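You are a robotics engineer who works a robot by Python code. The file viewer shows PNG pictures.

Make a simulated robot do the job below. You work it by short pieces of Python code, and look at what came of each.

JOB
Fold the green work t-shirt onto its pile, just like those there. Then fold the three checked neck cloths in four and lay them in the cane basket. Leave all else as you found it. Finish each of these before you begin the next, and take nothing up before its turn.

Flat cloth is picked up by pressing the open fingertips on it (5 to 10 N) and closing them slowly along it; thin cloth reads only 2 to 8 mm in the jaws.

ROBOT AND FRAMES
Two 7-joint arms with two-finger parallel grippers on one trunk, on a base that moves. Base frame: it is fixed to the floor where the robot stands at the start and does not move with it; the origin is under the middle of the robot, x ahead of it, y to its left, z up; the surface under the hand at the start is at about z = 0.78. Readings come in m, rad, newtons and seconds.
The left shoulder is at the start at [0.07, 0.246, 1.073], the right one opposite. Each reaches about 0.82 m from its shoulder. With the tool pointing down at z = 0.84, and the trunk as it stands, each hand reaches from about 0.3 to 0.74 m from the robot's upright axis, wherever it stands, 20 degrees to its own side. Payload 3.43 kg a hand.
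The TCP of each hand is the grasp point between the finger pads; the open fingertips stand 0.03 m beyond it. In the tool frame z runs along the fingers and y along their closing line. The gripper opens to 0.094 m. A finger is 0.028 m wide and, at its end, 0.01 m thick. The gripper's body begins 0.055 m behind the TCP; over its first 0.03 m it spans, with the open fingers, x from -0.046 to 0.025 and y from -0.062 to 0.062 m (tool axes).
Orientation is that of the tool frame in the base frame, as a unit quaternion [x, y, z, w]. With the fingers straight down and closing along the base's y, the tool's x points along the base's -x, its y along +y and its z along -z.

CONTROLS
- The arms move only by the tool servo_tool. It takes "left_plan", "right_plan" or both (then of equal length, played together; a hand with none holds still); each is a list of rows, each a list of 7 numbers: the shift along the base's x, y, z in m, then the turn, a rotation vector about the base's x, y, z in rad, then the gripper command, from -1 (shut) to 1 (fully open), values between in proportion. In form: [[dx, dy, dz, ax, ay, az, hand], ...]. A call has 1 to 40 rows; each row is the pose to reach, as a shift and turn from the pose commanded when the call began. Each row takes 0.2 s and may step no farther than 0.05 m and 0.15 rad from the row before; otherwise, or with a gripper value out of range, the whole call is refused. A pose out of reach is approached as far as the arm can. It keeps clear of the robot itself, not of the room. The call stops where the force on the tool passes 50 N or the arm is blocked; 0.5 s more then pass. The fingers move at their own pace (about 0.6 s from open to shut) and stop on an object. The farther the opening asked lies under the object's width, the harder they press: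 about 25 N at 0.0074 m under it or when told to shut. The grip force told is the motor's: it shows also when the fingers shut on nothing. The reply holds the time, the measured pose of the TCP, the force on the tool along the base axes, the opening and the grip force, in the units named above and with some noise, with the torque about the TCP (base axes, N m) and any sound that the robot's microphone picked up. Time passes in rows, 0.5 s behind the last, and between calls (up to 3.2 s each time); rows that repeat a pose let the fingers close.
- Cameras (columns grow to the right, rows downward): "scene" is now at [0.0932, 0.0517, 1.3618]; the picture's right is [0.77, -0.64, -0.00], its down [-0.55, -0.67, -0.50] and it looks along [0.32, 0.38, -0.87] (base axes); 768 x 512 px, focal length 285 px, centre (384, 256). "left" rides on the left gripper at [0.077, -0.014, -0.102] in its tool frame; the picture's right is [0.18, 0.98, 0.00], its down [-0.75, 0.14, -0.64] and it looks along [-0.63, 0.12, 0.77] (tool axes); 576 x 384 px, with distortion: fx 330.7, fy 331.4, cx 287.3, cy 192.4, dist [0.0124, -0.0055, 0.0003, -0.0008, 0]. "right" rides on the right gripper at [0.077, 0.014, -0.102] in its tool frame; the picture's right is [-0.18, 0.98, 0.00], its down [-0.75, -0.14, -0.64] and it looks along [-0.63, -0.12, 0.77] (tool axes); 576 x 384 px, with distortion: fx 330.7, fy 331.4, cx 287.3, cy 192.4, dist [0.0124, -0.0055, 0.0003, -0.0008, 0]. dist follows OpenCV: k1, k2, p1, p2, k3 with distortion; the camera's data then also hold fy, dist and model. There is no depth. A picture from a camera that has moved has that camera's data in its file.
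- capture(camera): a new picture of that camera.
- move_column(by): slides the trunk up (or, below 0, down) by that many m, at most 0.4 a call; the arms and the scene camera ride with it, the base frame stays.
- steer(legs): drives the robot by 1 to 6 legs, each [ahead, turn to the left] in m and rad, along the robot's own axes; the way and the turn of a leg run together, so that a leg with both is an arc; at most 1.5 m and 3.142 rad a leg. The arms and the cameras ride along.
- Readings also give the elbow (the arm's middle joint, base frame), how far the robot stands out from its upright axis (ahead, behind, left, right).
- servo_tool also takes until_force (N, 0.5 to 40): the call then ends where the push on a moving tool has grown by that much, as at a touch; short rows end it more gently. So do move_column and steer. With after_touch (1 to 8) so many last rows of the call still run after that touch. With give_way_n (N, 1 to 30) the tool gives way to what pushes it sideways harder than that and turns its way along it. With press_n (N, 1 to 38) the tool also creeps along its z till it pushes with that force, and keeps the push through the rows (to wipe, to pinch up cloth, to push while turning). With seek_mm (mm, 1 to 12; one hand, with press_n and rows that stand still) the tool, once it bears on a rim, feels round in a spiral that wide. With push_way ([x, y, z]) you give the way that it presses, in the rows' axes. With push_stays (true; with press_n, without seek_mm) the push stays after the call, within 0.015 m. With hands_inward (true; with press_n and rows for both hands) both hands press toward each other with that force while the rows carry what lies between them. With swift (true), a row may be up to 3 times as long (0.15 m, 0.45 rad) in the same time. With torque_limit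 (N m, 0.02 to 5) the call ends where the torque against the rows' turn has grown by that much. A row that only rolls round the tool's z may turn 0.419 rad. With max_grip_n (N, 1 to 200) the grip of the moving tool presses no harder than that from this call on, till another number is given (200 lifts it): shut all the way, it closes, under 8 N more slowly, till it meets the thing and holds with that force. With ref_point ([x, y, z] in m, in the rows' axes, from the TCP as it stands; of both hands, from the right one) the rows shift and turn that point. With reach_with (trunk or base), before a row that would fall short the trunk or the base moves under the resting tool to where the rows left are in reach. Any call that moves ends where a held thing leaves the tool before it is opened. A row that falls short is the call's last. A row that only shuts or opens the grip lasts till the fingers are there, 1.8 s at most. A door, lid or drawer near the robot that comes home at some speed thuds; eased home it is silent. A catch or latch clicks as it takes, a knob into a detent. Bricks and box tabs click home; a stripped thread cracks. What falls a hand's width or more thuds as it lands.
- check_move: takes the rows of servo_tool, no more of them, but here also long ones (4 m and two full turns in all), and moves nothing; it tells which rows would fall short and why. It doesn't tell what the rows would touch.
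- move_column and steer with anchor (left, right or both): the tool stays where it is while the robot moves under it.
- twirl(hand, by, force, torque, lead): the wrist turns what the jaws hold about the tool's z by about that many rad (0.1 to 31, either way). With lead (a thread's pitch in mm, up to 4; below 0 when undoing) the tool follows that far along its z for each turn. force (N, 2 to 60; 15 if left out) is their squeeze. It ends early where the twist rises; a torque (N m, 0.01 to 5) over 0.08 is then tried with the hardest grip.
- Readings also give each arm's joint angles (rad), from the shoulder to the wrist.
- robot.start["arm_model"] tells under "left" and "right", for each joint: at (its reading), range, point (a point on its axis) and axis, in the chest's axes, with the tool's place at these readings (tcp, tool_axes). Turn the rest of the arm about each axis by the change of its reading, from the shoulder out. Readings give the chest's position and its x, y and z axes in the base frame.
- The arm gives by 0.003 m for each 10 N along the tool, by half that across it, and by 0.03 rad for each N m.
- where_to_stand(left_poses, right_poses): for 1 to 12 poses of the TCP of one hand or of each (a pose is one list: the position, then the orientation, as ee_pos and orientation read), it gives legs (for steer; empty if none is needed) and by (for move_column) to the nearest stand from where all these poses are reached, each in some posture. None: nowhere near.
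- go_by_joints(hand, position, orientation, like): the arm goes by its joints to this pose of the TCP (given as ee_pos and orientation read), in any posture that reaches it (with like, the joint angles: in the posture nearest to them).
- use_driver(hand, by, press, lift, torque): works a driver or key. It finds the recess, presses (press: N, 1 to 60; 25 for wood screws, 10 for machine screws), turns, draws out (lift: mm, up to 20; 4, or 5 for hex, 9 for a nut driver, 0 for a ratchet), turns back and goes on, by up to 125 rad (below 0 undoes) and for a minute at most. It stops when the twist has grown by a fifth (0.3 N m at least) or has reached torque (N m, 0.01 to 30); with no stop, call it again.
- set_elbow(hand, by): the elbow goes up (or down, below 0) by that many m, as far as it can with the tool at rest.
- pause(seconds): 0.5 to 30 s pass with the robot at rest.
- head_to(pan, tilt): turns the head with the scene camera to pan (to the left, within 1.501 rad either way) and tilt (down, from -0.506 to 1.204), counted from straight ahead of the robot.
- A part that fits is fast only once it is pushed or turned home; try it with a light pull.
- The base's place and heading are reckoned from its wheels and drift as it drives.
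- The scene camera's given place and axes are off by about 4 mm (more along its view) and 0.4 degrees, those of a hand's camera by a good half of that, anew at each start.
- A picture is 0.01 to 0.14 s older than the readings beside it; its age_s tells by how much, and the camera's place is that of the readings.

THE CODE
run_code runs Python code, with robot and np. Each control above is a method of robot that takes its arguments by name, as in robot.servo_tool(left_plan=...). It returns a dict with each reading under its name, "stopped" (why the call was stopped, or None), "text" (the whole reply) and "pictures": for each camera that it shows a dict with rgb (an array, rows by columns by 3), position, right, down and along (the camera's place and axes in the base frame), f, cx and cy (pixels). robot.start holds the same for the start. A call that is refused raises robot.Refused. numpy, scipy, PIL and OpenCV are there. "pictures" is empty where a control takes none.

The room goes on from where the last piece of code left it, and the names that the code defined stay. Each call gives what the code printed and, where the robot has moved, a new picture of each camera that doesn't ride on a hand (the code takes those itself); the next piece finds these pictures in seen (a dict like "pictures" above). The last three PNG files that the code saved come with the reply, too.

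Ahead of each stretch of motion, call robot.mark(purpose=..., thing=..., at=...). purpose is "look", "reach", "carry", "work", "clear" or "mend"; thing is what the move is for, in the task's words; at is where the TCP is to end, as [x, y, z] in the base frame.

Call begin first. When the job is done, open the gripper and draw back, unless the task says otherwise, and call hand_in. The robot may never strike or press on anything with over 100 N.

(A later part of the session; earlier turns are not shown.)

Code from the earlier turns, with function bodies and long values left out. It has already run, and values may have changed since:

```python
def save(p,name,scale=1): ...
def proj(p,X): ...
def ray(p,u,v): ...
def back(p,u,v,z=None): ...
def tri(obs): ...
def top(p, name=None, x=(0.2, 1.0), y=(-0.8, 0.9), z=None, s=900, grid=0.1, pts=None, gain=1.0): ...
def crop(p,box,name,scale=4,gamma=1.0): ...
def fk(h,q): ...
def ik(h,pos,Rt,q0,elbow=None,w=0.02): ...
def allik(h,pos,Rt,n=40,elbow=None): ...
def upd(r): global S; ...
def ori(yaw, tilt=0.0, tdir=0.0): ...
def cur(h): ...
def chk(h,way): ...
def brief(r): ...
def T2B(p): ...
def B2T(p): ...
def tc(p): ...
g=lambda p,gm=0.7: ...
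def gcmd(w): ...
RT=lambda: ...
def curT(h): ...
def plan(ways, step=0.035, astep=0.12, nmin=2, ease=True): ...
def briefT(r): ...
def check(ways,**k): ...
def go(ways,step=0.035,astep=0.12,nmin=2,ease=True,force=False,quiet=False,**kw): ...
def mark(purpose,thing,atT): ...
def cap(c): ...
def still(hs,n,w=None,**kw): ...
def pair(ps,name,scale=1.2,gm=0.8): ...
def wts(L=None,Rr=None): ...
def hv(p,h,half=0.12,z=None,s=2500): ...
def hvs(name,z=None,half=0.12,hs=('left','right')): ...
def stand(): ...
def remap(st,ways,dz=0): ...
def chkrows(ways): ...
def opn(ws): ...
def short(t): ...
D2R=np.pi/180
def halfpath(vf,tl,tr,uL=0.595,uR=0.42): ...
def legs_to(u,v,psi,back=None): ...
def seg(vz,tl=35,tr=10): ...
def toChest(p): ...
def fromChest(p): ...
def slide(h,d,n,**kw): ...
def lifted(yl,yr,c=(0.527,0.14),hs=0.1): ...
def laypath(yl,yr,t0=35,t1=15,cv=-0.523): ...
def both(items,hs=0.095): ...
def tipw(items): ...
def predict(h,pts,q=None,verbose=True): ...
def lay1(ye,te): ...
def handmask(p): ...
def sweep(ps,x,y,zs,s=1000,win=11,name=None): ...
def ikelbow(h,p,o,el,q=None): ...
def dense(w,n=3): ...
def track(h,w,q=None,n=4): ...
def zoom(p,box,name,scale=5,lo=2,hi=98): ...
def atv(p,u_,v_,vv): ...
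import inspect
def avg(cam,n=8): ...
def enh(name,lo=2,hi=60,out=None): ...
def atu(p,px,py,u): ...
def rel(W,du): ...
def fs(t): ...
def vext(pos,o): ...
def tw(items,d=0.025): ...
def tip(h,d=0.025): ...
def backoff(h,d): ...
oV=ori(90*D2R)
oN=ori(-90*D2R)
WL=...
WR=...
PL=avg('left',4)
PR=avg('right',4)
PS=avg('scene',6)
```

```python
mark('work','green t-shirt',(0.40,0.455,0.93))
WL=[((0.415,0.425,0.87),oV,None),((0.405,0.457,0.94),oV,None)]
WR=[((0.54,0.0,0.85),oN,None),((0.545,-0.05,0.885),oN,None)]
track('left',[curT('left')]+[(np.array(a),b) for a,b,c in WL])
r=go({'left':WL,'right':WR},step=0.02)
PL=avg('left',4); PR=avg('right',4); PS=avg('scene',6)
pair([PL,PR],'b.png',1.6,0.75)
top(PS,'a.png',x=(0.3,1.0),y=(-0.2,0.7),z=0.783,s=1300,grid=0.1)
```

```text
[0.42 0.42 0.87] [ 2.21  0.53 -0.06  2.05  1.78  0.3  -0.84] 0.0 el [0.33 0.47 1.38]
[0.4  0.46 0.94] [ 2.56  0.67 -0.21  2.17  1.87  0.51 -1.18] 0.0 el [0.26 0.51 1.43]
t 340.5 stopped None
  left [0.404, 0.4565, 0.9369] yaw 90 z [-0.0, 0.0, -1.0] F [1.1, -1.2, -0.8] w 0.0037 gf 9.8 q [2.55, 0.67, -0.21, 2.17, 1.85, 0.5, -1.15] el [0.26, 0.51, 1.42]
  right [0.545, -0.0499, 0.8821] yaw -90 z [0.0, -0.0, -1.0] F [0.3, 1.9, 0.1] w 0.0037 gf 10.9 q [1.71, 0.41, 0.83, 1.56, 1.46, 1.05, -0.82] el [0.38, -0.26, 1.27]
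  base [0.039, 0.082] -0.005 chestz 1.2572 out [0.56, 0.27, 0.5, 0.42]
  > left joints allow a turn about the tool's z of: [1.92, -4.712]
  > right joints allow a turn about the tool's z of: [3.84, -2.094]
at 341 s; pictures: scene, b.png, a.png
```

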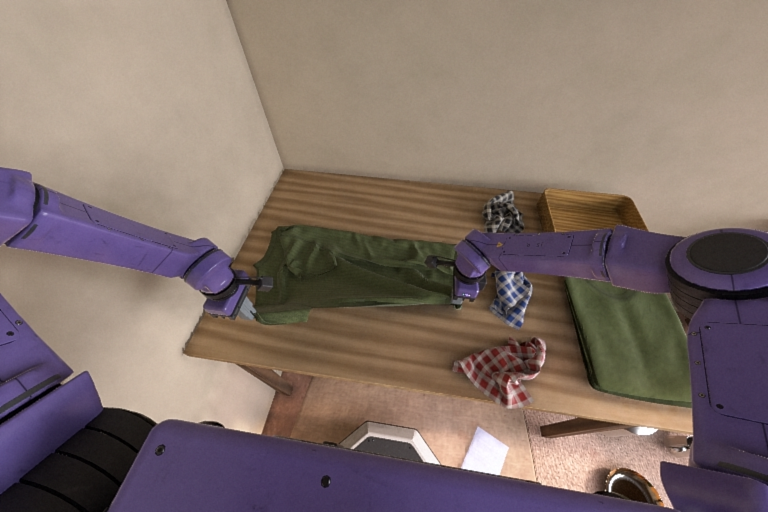

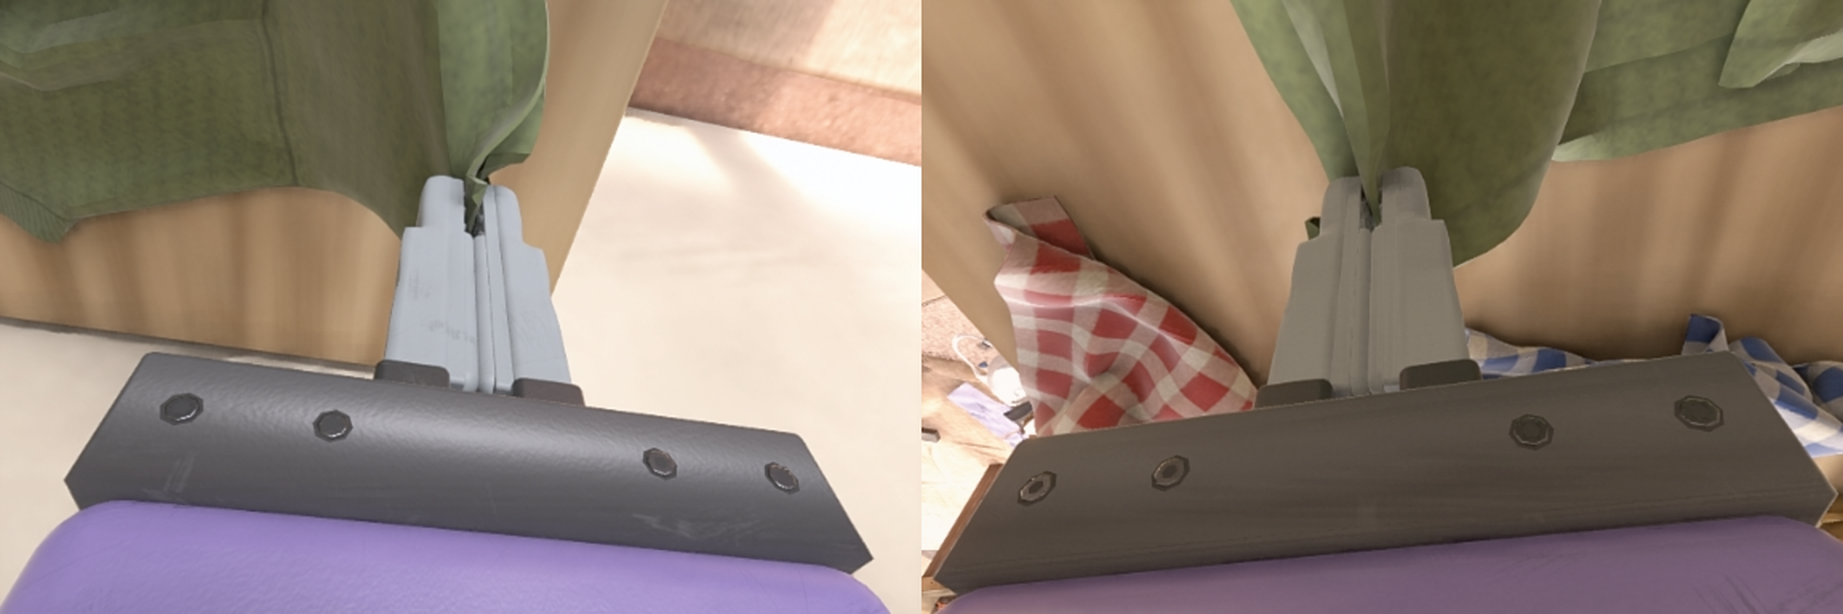

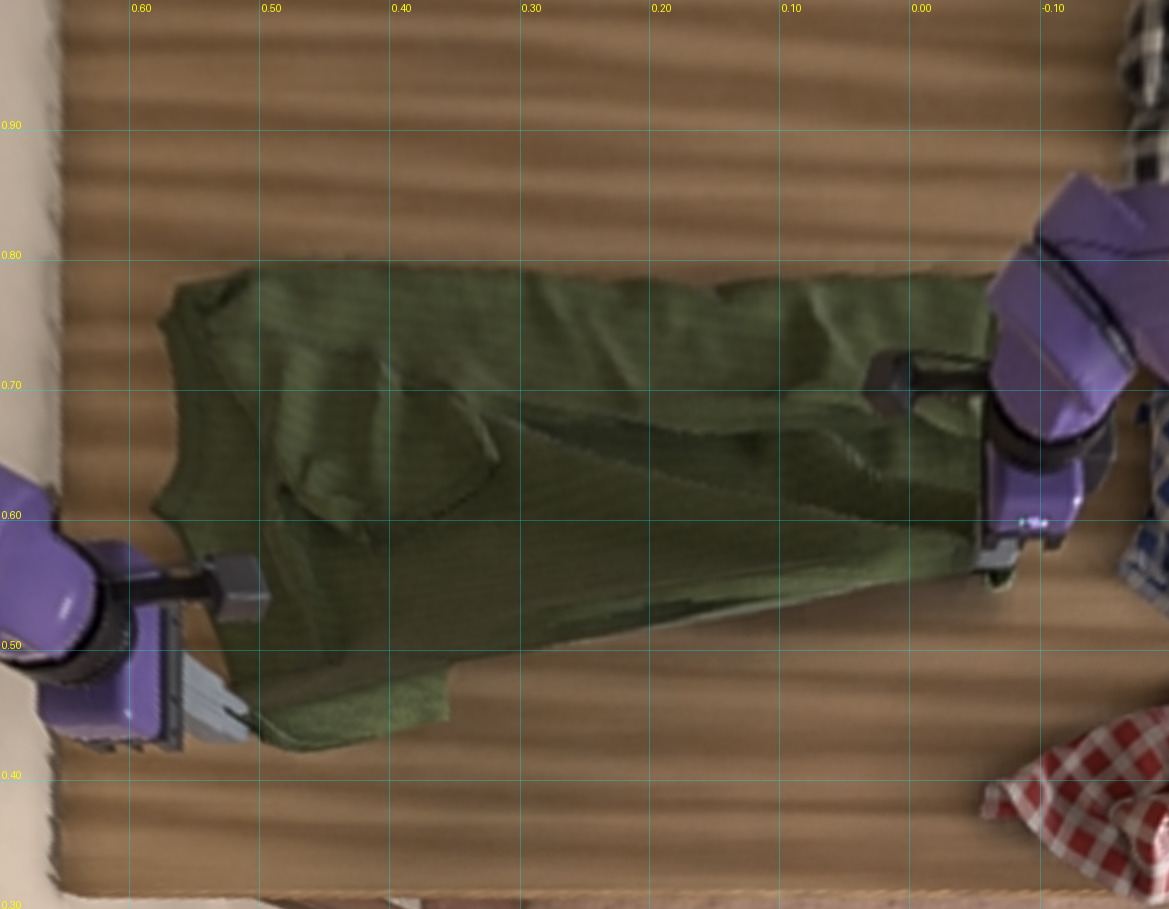

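```python
mark('work','green t-shirt',(0.697,0.435,0.835))
oLe=ori(90*D2R,12*D2R,180*D2R); oRe=ori(-90*D2R,20*D2R,180*D2R)
WL=tw([((0.44,0.452,0.935),oV,None),((0.53,0.448,0.955),oV,None),((0.62,0.443,0.925),oV,None),((0.675,0.437,0.865),ori(90*D2R,6*D2R,180*D2R),None),((0.695,0.433,0.808),oLe,None)],0.03)
WR=tw([((0.535,-0.052,0.838),oN,None),((0.537,-0.054,0.83),oN,None),((0.553,-0.056,0.825),ori(-90*D2R,6*D2R,180*D2R),None),((0.57,-0.058,0.815),ori(-90*D2R,14*D2R,180*D2R),None),((0.58,-0.058,0.80),oRe,None)],0.03)
for a,b in zip(WL,WR): print(np.round(np.linalg.norm(np.array(a[0])-np.array(b[0])),3),end=' ')
track('left',[curT('left')]+[(np.array(a),b) for a,b,c in WL])
r=go({'left':WL,'right':WR},step=0.028)
PL=avg('left',4); PR=avg('right',4); PS=avg('scene',6)
pair([PL,PR],'b.png',1.6,0.75)
top(PS,'a.png',x=(0.3,1.0),y=(-0.2,0.7),z=0.783,s=1300,grid=0.1)
```

```text
0.522 0.517 0.513 0.508 0.503 [0.44 0.45 0.97] [ 2.58  0.69 -0.12  2.09  1.93  0.67 -1.29] 0.0 el [0.25 0.51 1.43]
[0.53 0.45 0.98] [ 2.39  0.66  0.12  1.76  2.04  0.89 -1.49] 0.0 el [0.29 0.5  1.4 ]
[0.62 0.44 0.96] [ 2.03  0.54  0.33  1.29  2.15  1.02 -1.68] 0.0 el [0.35 0.47 1.34]
[0.68 0.44 0.89] [ 1.49  0.28  0.44  0.42  2.24  1.44 -2.07] 0.0 el [0.39 0.4  1.21]
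[0.7  0.43 0.84] [ 1.3   0.21  0.46  0.19  2.27  1.43 -2.1 ] 0.029 el [0.38 0.37 1.15]
Traceback (most recent call last):
  File "code120", line 7, in <module>
    r=go({'left':WL,'right':WR},step=0.028)
  File "code11", line 65, in go
    if 'every row is in reach' not in t: raise RuntimeError(t)
                                         ^^^^^^^^^^^^^^^^^^^^^
RuntimeError: 16 rows: left hand would fall short: row 14, 15, 16 (row 14: the arm is stretched; short by 0.025 m and 0.035 rad; no clear posture reaches the last pose from here; it does with the base 0.1 m ahead and 0.0 to the left and the trunk moved by -0.15; with reach_with the robot looks for a place from which the rows are in reach)
at 341 s; pictures: scene
```

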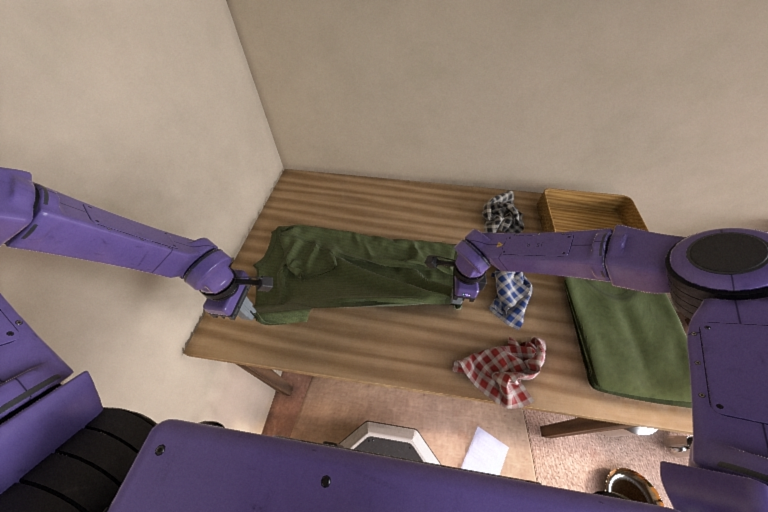

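```python
oLe=ori(90*D2R,12*D2R,30*D2R)
WL=tw([((0.44,0.452,0.935),oV,None),((0.53,0.448,0.955),oV,None),((0.62,0.443,0.925),ori(90*D2R,5*D2R,30*D2R),None),((0.675,0.437,0.865),ori(90*D2R,10*D2R,30*D2R),None),((0.695,0.433,0.808),oLe,None)],0.03)
r=go({'left':WL,'right':WR},step=0.028)
PL=avg('left',4); PR=avg('right',4); PS=avg('scene',6)
pair([PL,PR],'b.png',1.6,0.75)
top(PS,'a.png',x=(0.3,1.0),y=(-0.2,0.7),z=0.783,s=1300,grid=0.1)
```

```text
t 345.4 stopped None
  left [0.6897, 0.4303, 0.8375] yaw 91 z [0.18, 0.1, -0.98] F [1.2, -0.8, -0.5] w 0.0037 gf 10.1 q [1.56, 0.35, 0.45, 0.8, 2.14, 0.8, -1.57] el [0.39, 0.41, 1.22]
  right [0.5905, -0.0576, 0.8286] yaw -90 z [-0.34, -0.0, -0.94] F [-1.2, -0.1, 1.7] w 0.0037 gf 10.6 q [1.36, 0.09, 0.88, 0.65, 1.76, 1.55, -1.61] el [0.39, -0.17, 1.17]
  base [0.039, 0.082] -0.005 chestz 1.2571 out [0.69, 0.27, 0.4, 0.33]
  > left joints allow a turn about the tool's z of: [1.396, -4.712]
  > right joints allow a turn about the tool's z of: [4.538, -1.396]
at 346 s; pictures: scene, b.png, a.png
```

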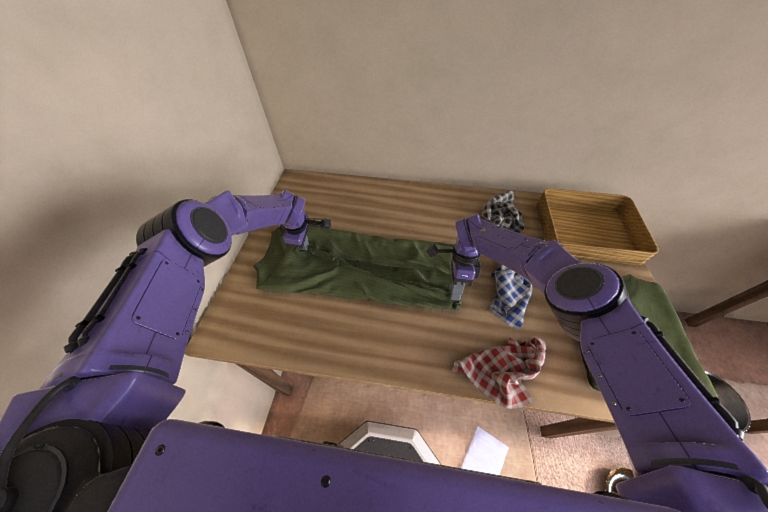

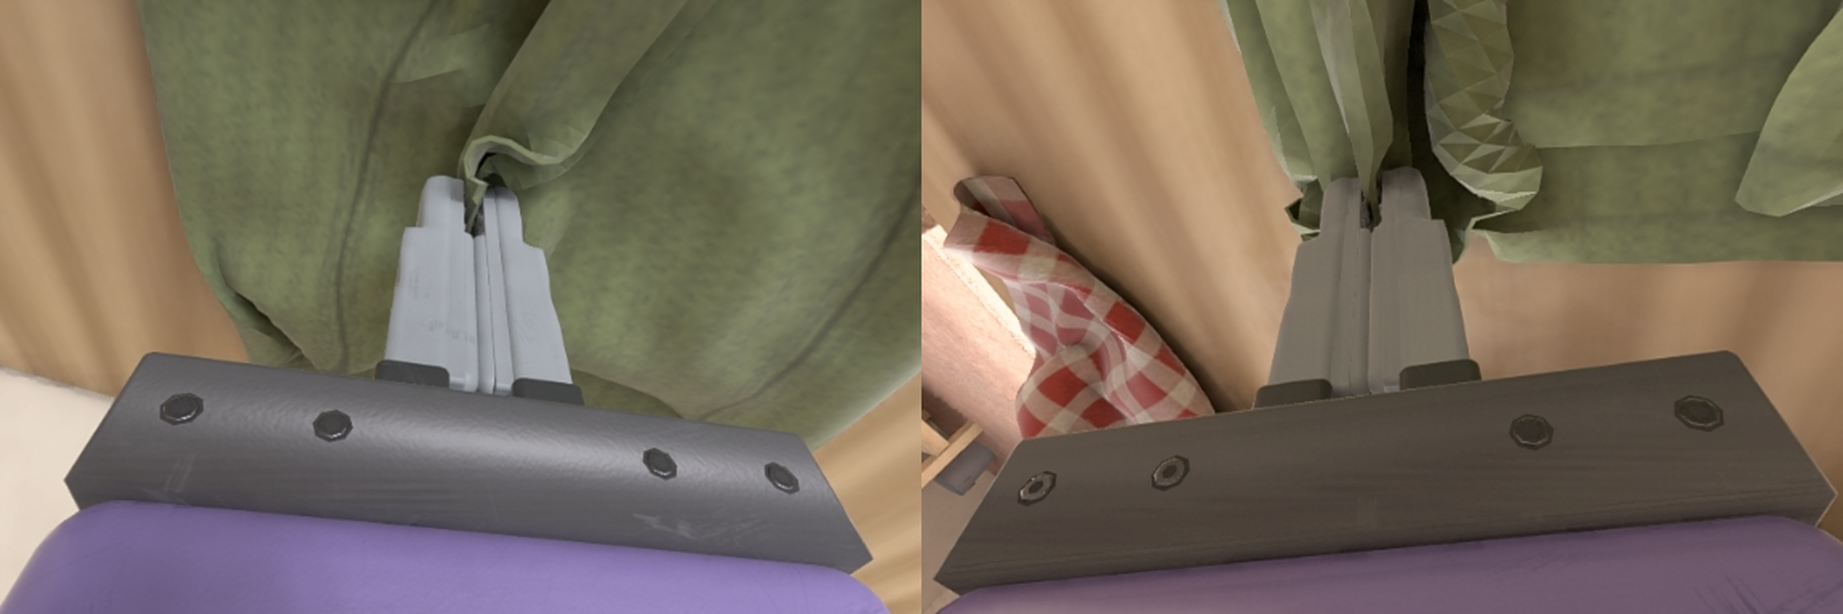

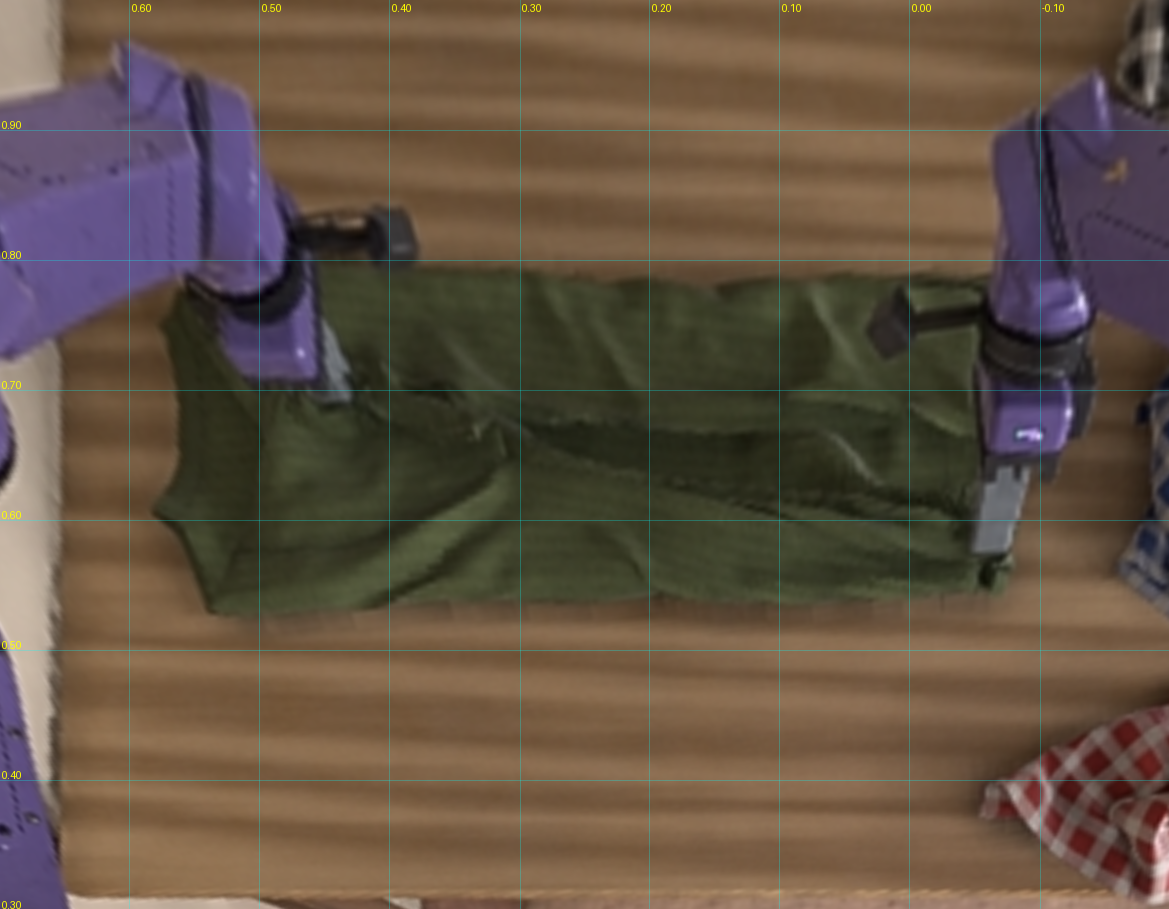

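```python
mark('clear','green t-shirt',(0.66,0.40,0.95))
r=opn({'left':0.024})
oLf=ori(90*D2R,16*D2R,20*D2R)
WL=tw([((0.72,0.432,0.81),oLf,0.026),((0.725,0.428,0.85),oLf,0.035),((0.66,0.40,0.93),ori(60*D2R,5*D2R,0),0.045)],0.03)
WR=tw([((0.56,-0.054,0.812),ori(-90*D2R,10*D2R,180*D2R),None),((0.525,-0.05,0.808),oN,None),((0.497,-0.046,0.797),ori(-90*D2R,10*D2R,0),None)],0.03)
mark('mend','green t-shirt',WR[-1][0])
r=go({'left':WL,'right':WR},step=0.025)
PR=avg('right',4); PS=avg('scene',6)
pair([PR],'b.png',1.6,0.75)
top(PS,'a.png',x=(0.3,1.0),y=(-0.2,0.7),z=0.783,s=1300,grid=0.1)
```

```text
t 349.1 stopped None
  left [0.6578, 0.3998, 0.9595] yaw 60 z [0.09, -0.0, -1.0] F [0.7, -0.6, -0.4] w 0.0459 gf 0.2 q [1.96, 0.49, 0.46, 1.22, 2.06, 0.99, -2.08] el [0.36, 0.45, 1.33]
  right [0.4929, -0.0464, 0.8264] yaw -90 z [0.17, 0.01, -0.99] F [1.3, 0.8, -0.2] w 0.0037 gf 10.8 q [1.68, 0.39, 0.69, 1.76, 1.04, 0.82, -0.24] el [0.38, -0.26, 1.26]
  base [0.039, 0.082] -0.005 chestz 1.2575 out [0.66, 0.27, 0.45, 0.41]
  > left joints allow a turn about the tool's z of: [0.873, -5.411]
  > right joints allow a turn about the tool's z of: [4.538, -2.967]
at 349 s; pictures: scene, b.png, a.png
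```

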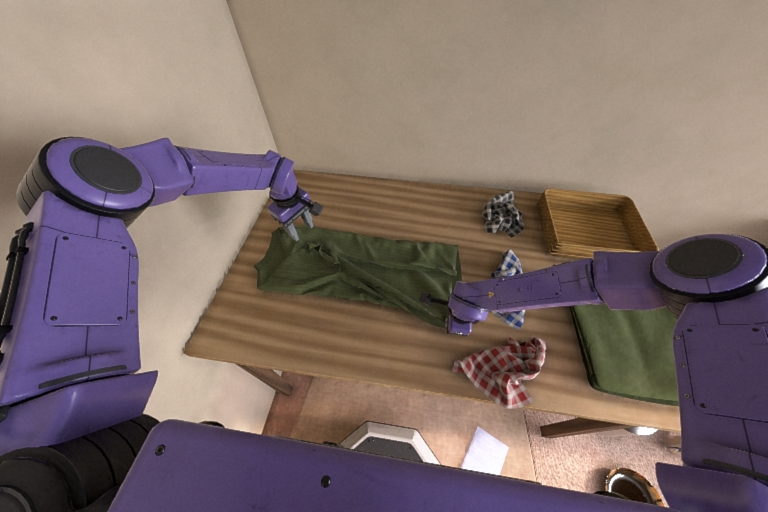

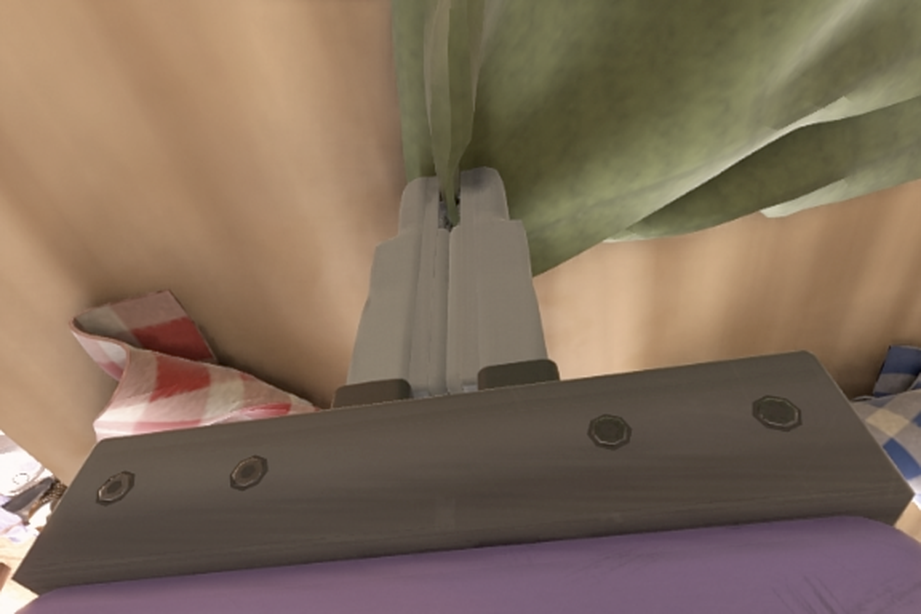

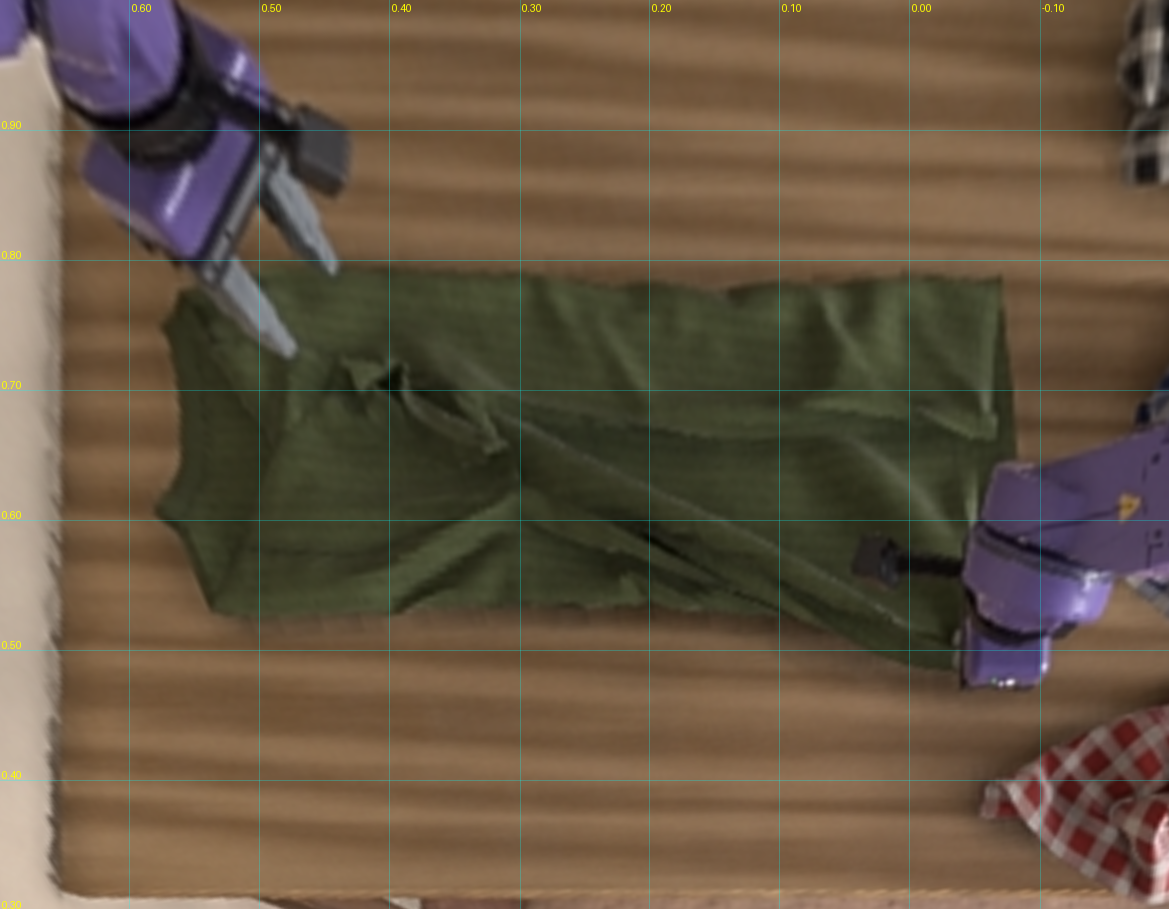

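```python
WR=tw([((0.487,-0.046,0.799),ori(-90*D2R,0,0),None),((0.512,-0.047,0.826),ori(-90*D2R,14*D2R,180*D2R),None),((0.55,-0.048,0.83),ori(-90*D2R,22*D2R,180*D2R),None),((0.578,-0.05,0.817),ori(-90*D2R,22*D2R,180*D2R),None),((0.588,-0.05,0.803),ori(-90*D2R,20*D2R,180*D2R),None)],0.03)
print(fs(check({'right':WR})))
mark('work','green t-shirt',WR[-1][0])
r=go({'right':WR},step=0.02)
PR=avg('right',4); PS=avg('scene',6)
pair([PR],'b.png',1.6,0.75)
top(PS,'a.png',x=(0.3,1.0),y=(-0.2,0.7),z=0.783,s=1300,grid=0.1)
```

```text
OK
t 352.5 stopped None
  left [0.658, 0.3998, 0.9594] yaw 60 z [0.09, -0.0, -1.0] F [0.9, -0.6, -0.3] w 0.0459 gf 0.0 q [1.96, 0.49, 0.46, 1.22, 2.06, 0.99, -2.08] el [0.36, 0.45, 1.33]
  right [0.5972, -0.0498, 0.8312] yaw -90 z [-0.34, -0.01, -0.94] F [-0.8, -0.4, 1.4] w 0.0037 gf 10.5 q [1.35, 0.02, 0.84, 0.55, 1.79, 1.59, -1.66] el [0.39, -0.15, 1.17]
  base [0.039, 0.082] -0.005 chestz 1.2575 out [0.68, 0.27, 0.45, 0.32]
  > right joints allow a turn about the tool's z of: [4.712, -1.222]
at 352 s; pictures: scene, b.png, a.png
```

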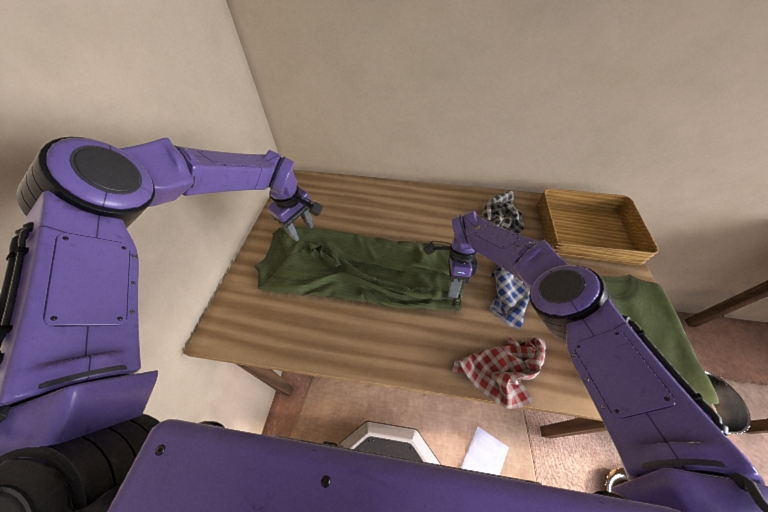

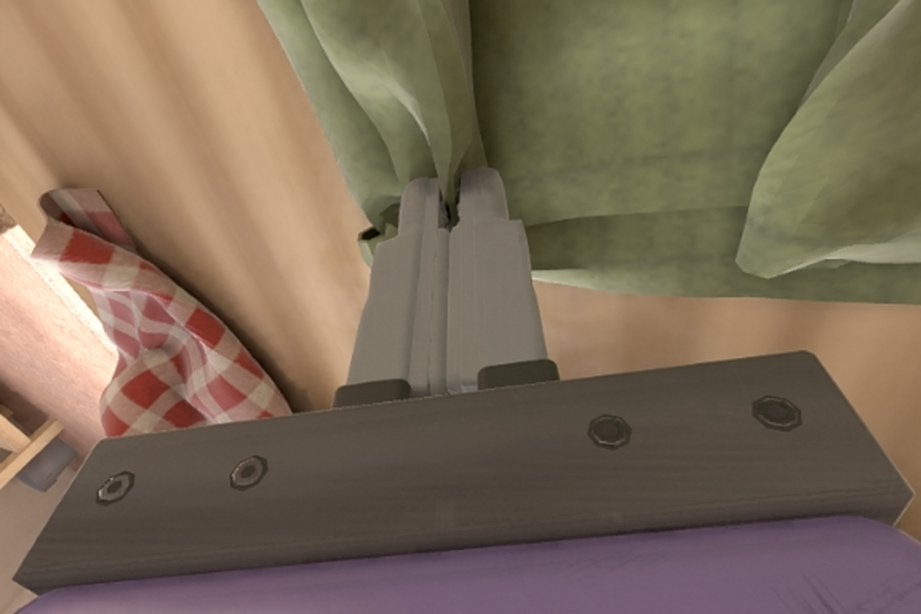

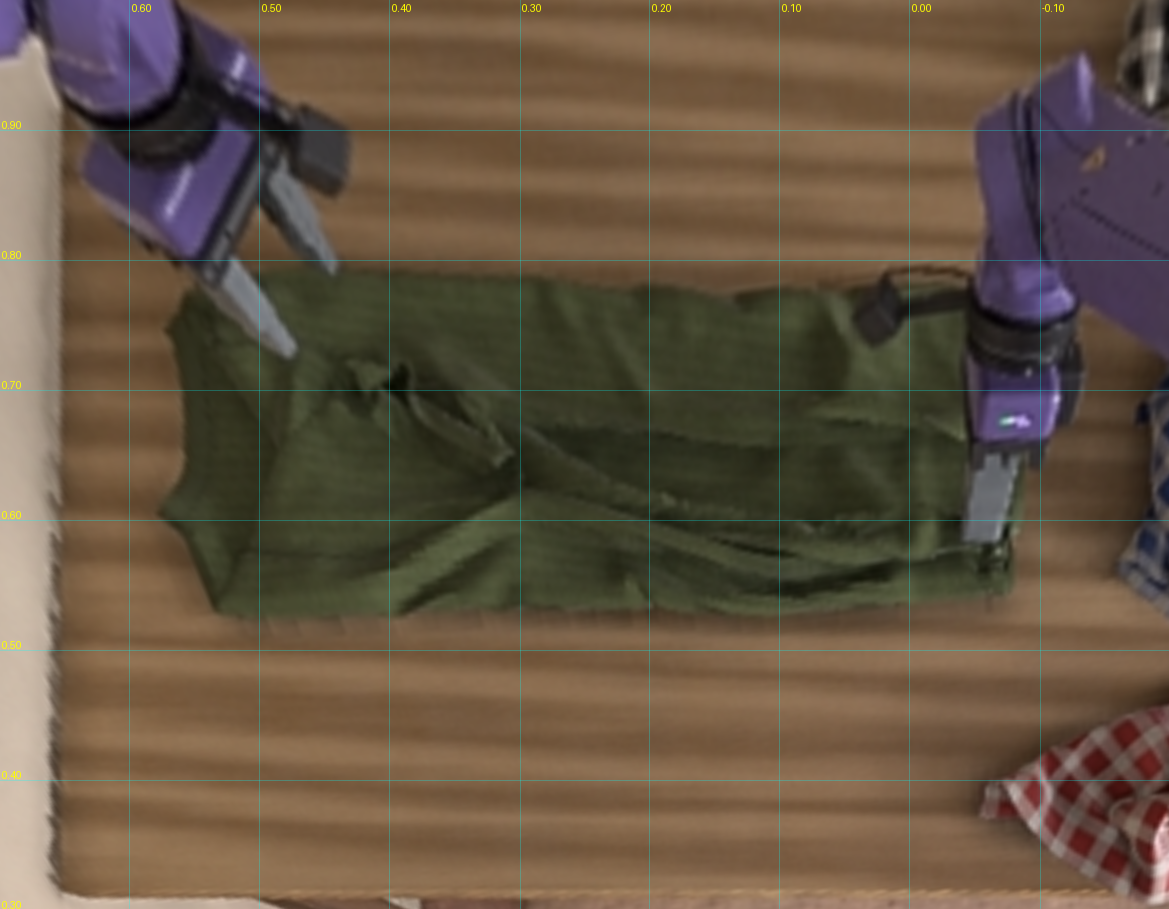

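```python
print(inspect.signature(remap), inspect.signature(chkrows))
uL,uR=0.738,0.572
def hp(items):
    # items: (v,z_tip,tiltL,tiltR) tilt>0: fingers point to -v
    WL=[];WR=[]
    for v,z,tl,tr in items:
        WL+=tw([((uL,v,z),ori(0,abs(tl)*D2R,(-90 if tl>0 else 90)*D2R),None)],0.03)
        WR+=tw([((uR,v,z),ori(0,abs(tr)*D2R,(-90 if tr>0 else 90)*D2R),None)],0.03)
    return {'left':WL,'right':WR}
HP=hp([(-0.045,0.88,0,0),(-0.045,0.785,0,0),(-0.08,0.92,20,0),(-0.14,1.10,40,5),(-0.06,1.08,35,10),(0.08,1.01,30,5),(0.18,0.90,25,0),(0.225,0.81,25,0),(0.30,0.80,0,-10)])
for u0 in (0.20,0.225,0.25):
    for dz in (0,-0.1):
        W=remap((u0,0.082,-0.005),{'left':[((0.738,0.15,0.96),ori(0),None)]+HP['left'],'right':[((0.575,-0.045,0.93),ori(0),None)]+HP['right']},dz)
        try: print(u0,dz,chkrows(W))
        except Exception as e: print(u0,dz,'ERR',e)
```

```text
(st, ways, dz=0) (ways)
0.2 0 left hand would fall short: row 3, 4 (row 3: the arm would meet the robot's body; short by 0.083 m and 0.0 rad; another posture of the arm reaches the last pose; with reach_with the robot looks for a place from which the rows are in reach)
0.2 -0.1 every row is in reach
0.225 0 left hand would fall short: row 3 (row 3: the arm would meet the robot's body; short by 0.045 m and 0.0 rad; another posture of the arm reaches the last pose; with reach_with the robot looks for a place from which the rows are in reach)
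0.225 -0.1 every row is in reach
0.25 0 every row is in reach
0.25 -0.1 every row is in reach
at 352 s; pictures: scene
```

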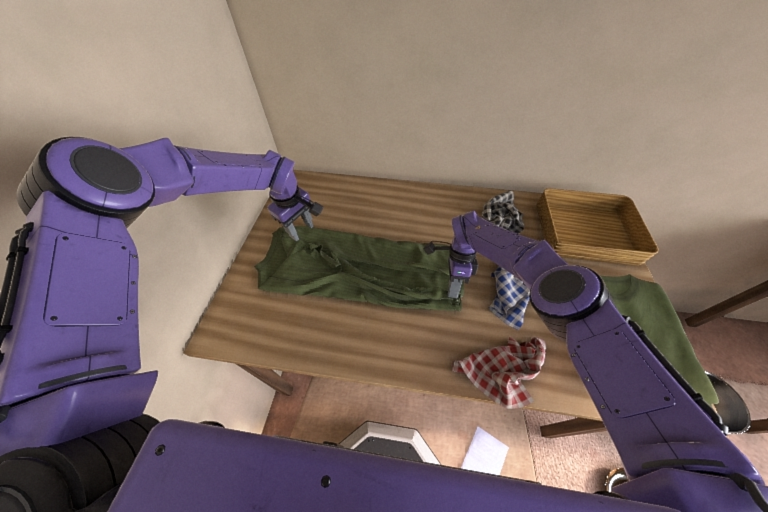

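```python
mark('clear','green t-shirt',(0.575,-0.045,0.92))
r=opn({'right':0.018})
WR=tw([((0.598,-0.05,0.812),ori(-90*D2R,17*D2R,180*D2R),0.02),((0.60,-0.05,0.85),ori(-85*D2R,12*D2R,180*D2R),0.03),((0.575,-0.045,0.885),ori(0),0.048)],0.03)
WL=[((0.655,0.38,0.96),ori(50*D2R,5*D2R,0),0.046),((0.64,0.33,0.96),ori(35*D2R,3*D2R,0),0.048),((0.53,0.17,0.955),ori(0),0.048)]
r=go({'left':WL,'right':WR})
mark('reach','green t-shirt',(0.738,-0.045,0.915))
r=robot.steer(legs=[[0.22,0.0]],anchor='right'); upd(r); briefT(r)
PR=avg('right',4); PS=avg('scene',6)
top(PS,'a.png',x=(0.4,0.95),y=(-0.2,0.7),z=0.783,s=1300,grid=0.1)
top(PR,'b.png',x=(0.50,0.82),y=(-0.12,0.10),z=0.786,s=3000,grid=0.02)
```

```text
t 357.5 stopped None
  left [0.5301, 0.1699, 0.9555] yaw 0 z [0.0, -0.0, -1.0] F [0.5, -0.1, -0.4] w 0.0488 gf 0.1 q [2.05, 0.21, 0.64, 1.69, 1.89, 0.91, -2.37] el [0.38, 0.37, 1.36]
  right [0.5767, -0.045, 0.9144] yaw -0 z [-0.0, -0.0, -1.0] F [0.3, 0.7, 0.6] w 0.047 gf 0.0 q [1.75, 0.36, 0.85, 1.44, 1.57, 1.13, -2.53] el [0.39, -0.25, 1.28]
  base [0.039, 0.082] -0.005 chestz 1.2576 out [0.6, 0.27, 0.36, 0.41]
  > left joints allow a turn about the tool's z of: [0.524, -5.76]
  > right joints allow a turn about the tool's z of: [5.411, -0.349]
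t 362.5 stopped None
  left [0.7463, 0.1656, 0.9556] yaw -0 z [0.0, -0.0, -1.0] F [0.8, 0.1, -0.7] w 0.0488 gf 0.1 q [2.05, 0.21, 0.64, 1.69, 1.89, 0.91, -2.37] el [0.59, 0.37, 1.36]
  right [0.5716, -0.0471, 0.9147] yaw -1 z [-0.0, -0.0, -1.0] F [-0.3, 0.2, 0.0] w 0.047 gf 0.1 q [1.94, 0.51, 0.69, 2.28, 1.1, 0.99, -1.71] el [0.57, -0.29, 1.33]
  base [0.258, 0.081] -0.012 chestz 1.2577 out [0.55, 0.27, 0.36, 0.45]
at 363 s; pictures: scene, a.png, b.png
```

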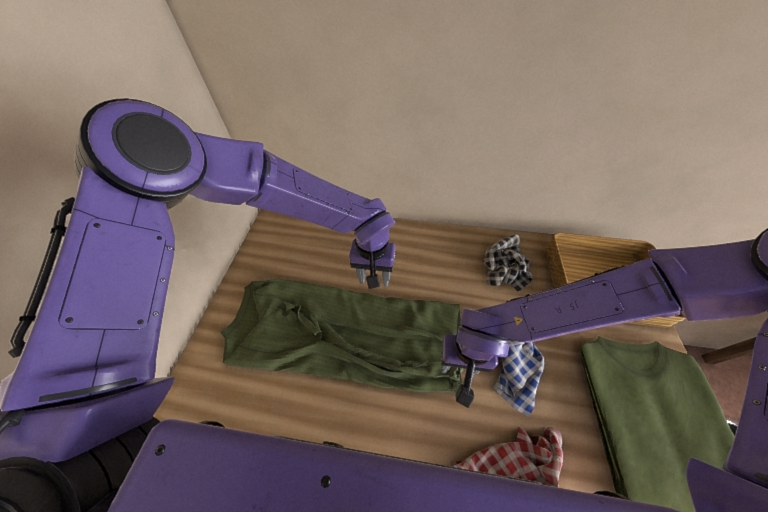

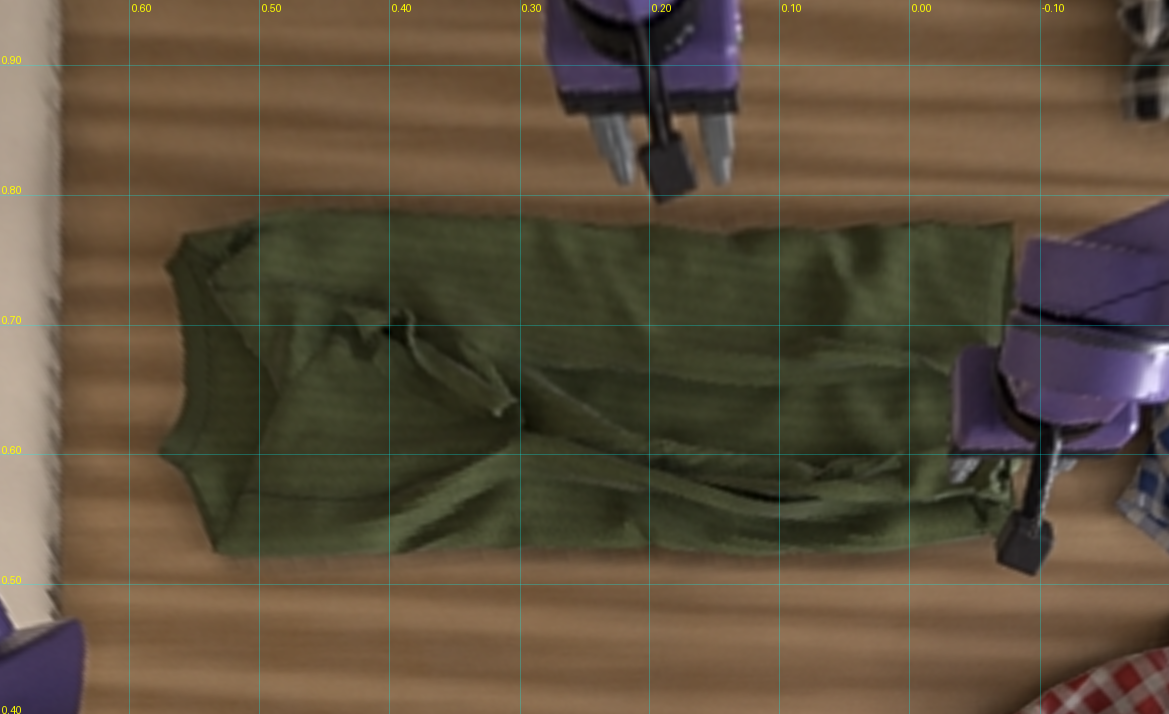

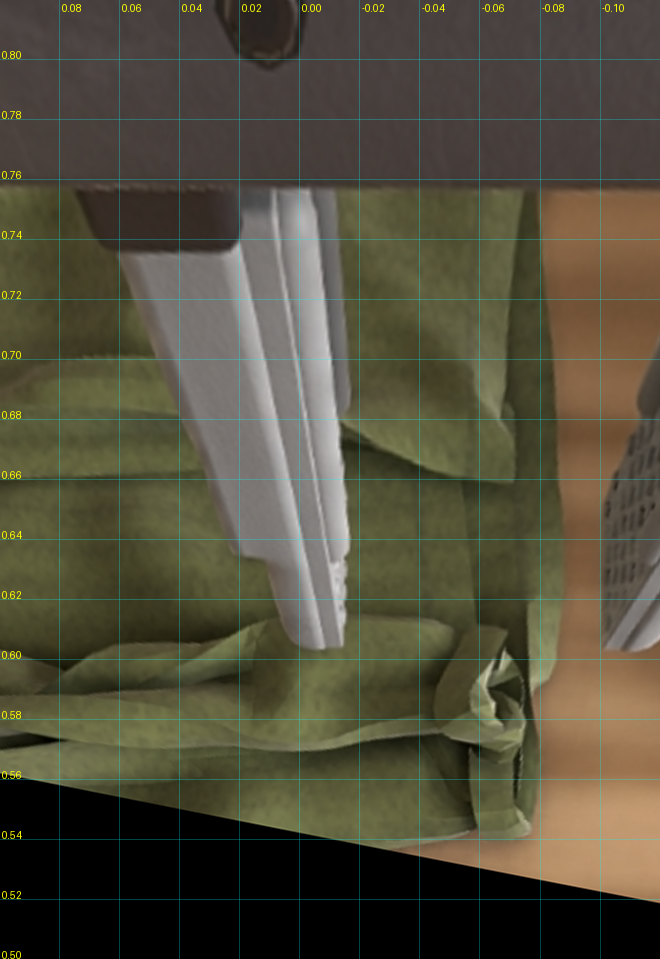

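```python
uL,uR=0.739,0.568
o0=ori(0)
WL=[((0.741,0.04,0.925),o0,0.048),((uL,-0.04,0.875),o0,0.048),((uL,-0.044,0.822),o0,0.048)]
WR=[((0.57,-0.046,0.89),o0,0.048),((uR,-0.044,0.86),o0,0.048),((uR,-0.044,0.826),o0,0.048)]
HP=hp([(-0.08,0.92,20,0),(-0.14,1.10,40,5),(-0.06,1.08,35,10),(0.08,1.01,30,5),(0.18,0.90,25,0),(0.225,0.81,25,0),(0.30,0.80,0,-10)])
print(chkrows({'left':WL+HP['left'],'right':WR+HP['right']}))
track('left',[curT('left')]+[(np.array(a),b) for a,b,c in WL+HP['left']])
```

```text
every row is in reach
[0.74 0.04 0.92] [ 1.88 -0.12  0.74  1.38  1.93  0.99 -2.27] 0.0 el [0.61 0.27 1.32]
[ 0.74 -0.04  0.88] [ 1.63 -0.38  0.72  0.96  1.93  1.09 -2.33] 0.0 el [0.59 0.2  1.25]
[ 0.74 -0.04  0.82] [ 1.38 -0.38  0.81  0.75  1.67  1.16 -2.37] 0.0 el [0.58 0.2  1.19]
[ 0.74 -0.07  0.95] [ 1.65 -0.07  1.08  1.25  1.72  0.93 -2.22] 0.0 el [0.62 0.28 1.26]
[ 0.74 -0.12  1.12] [ 1.77  0.06  1.37  1.37  1.84  0.9  -2.23] 0.0 el [0.62 0.31 1.31]
[ 0.74 -0.04  1.1 ] [ 1.82  0.26  1.3   1.57  1.82  0.93 -2.25] 0.0 el [0.61 0.37 1.32]
[0.74 0.1  1.04] [ 1.8   0.61  1.15  1.81  1.75  0.92 -2.4 ] 0.0 el [0.58 0.47 1.3 ]
[0.74 0.19 0.93] [ 1.68  0.76  0.99  1.78  1.67  0.83 -2.57] 0.0 el [0.56 0.5  1.26]
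[0.74 0.24 0.84] [ 1.46  0.77  0.98  1.61  1.73  0.71 -2.76] 0.0 el [0.55 0.51 1.22]
[0.74 0.3  0.83] [ 1.66  0.62  0.73  1.63  1.38  0.91 -2.42] 0.0 el [0.58 0.48 1.26]
at 363 s; pictures: scene
```

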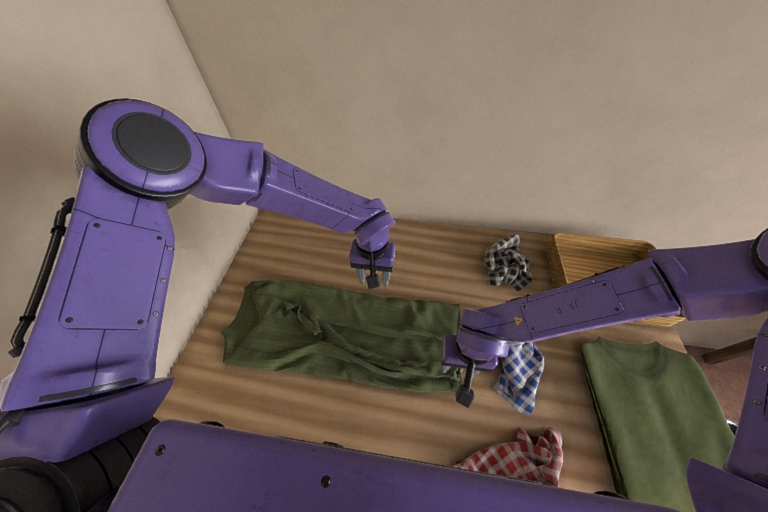

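```python
mark('reach','green t-shirt',(uL,-0.044,0.816))
r=go({'left':WL,'right':WR})
PL=avg('left',4); PR=avg('right',4)
pair([PL,PR],'b.png',1.6,0.75)
```

```text
t 365.1 stopped None
  left [0.7383, -0.0438, 0.8226] yaw -0 z [0.0, -0.0, -1.0] F [0.5, -0.2, -0.1] w 0.0488 gf 0.0 q [1.36, -0.37, 0.85, 0.74, 1.63, 1.17, -2.38] el [0.58, 0.2, 1.18]
  right [0.5676, -0.0442, 0.8261] yaw -0 z [-0.0, -0.0, -1.0] F [-0.5, 0.3, 0.9] w 0.047 gf 0.0 q [1.69, 0.4, 0.64, 2.09, 0.91, 0.89, -1.57] el [0.6, -0.27, 1.26]
  base [0.258, 0.081] -0.012 chestz 1.2577 out [0.54, 0.27, 0.32, 0.42]
  > left joints allow a turn about the tool's z of: [0.524, -5.236]
  > right joints allow a turn about the tool's z of: [6.283, -2.793]
at 365 s; pictures: scene, b.png
```

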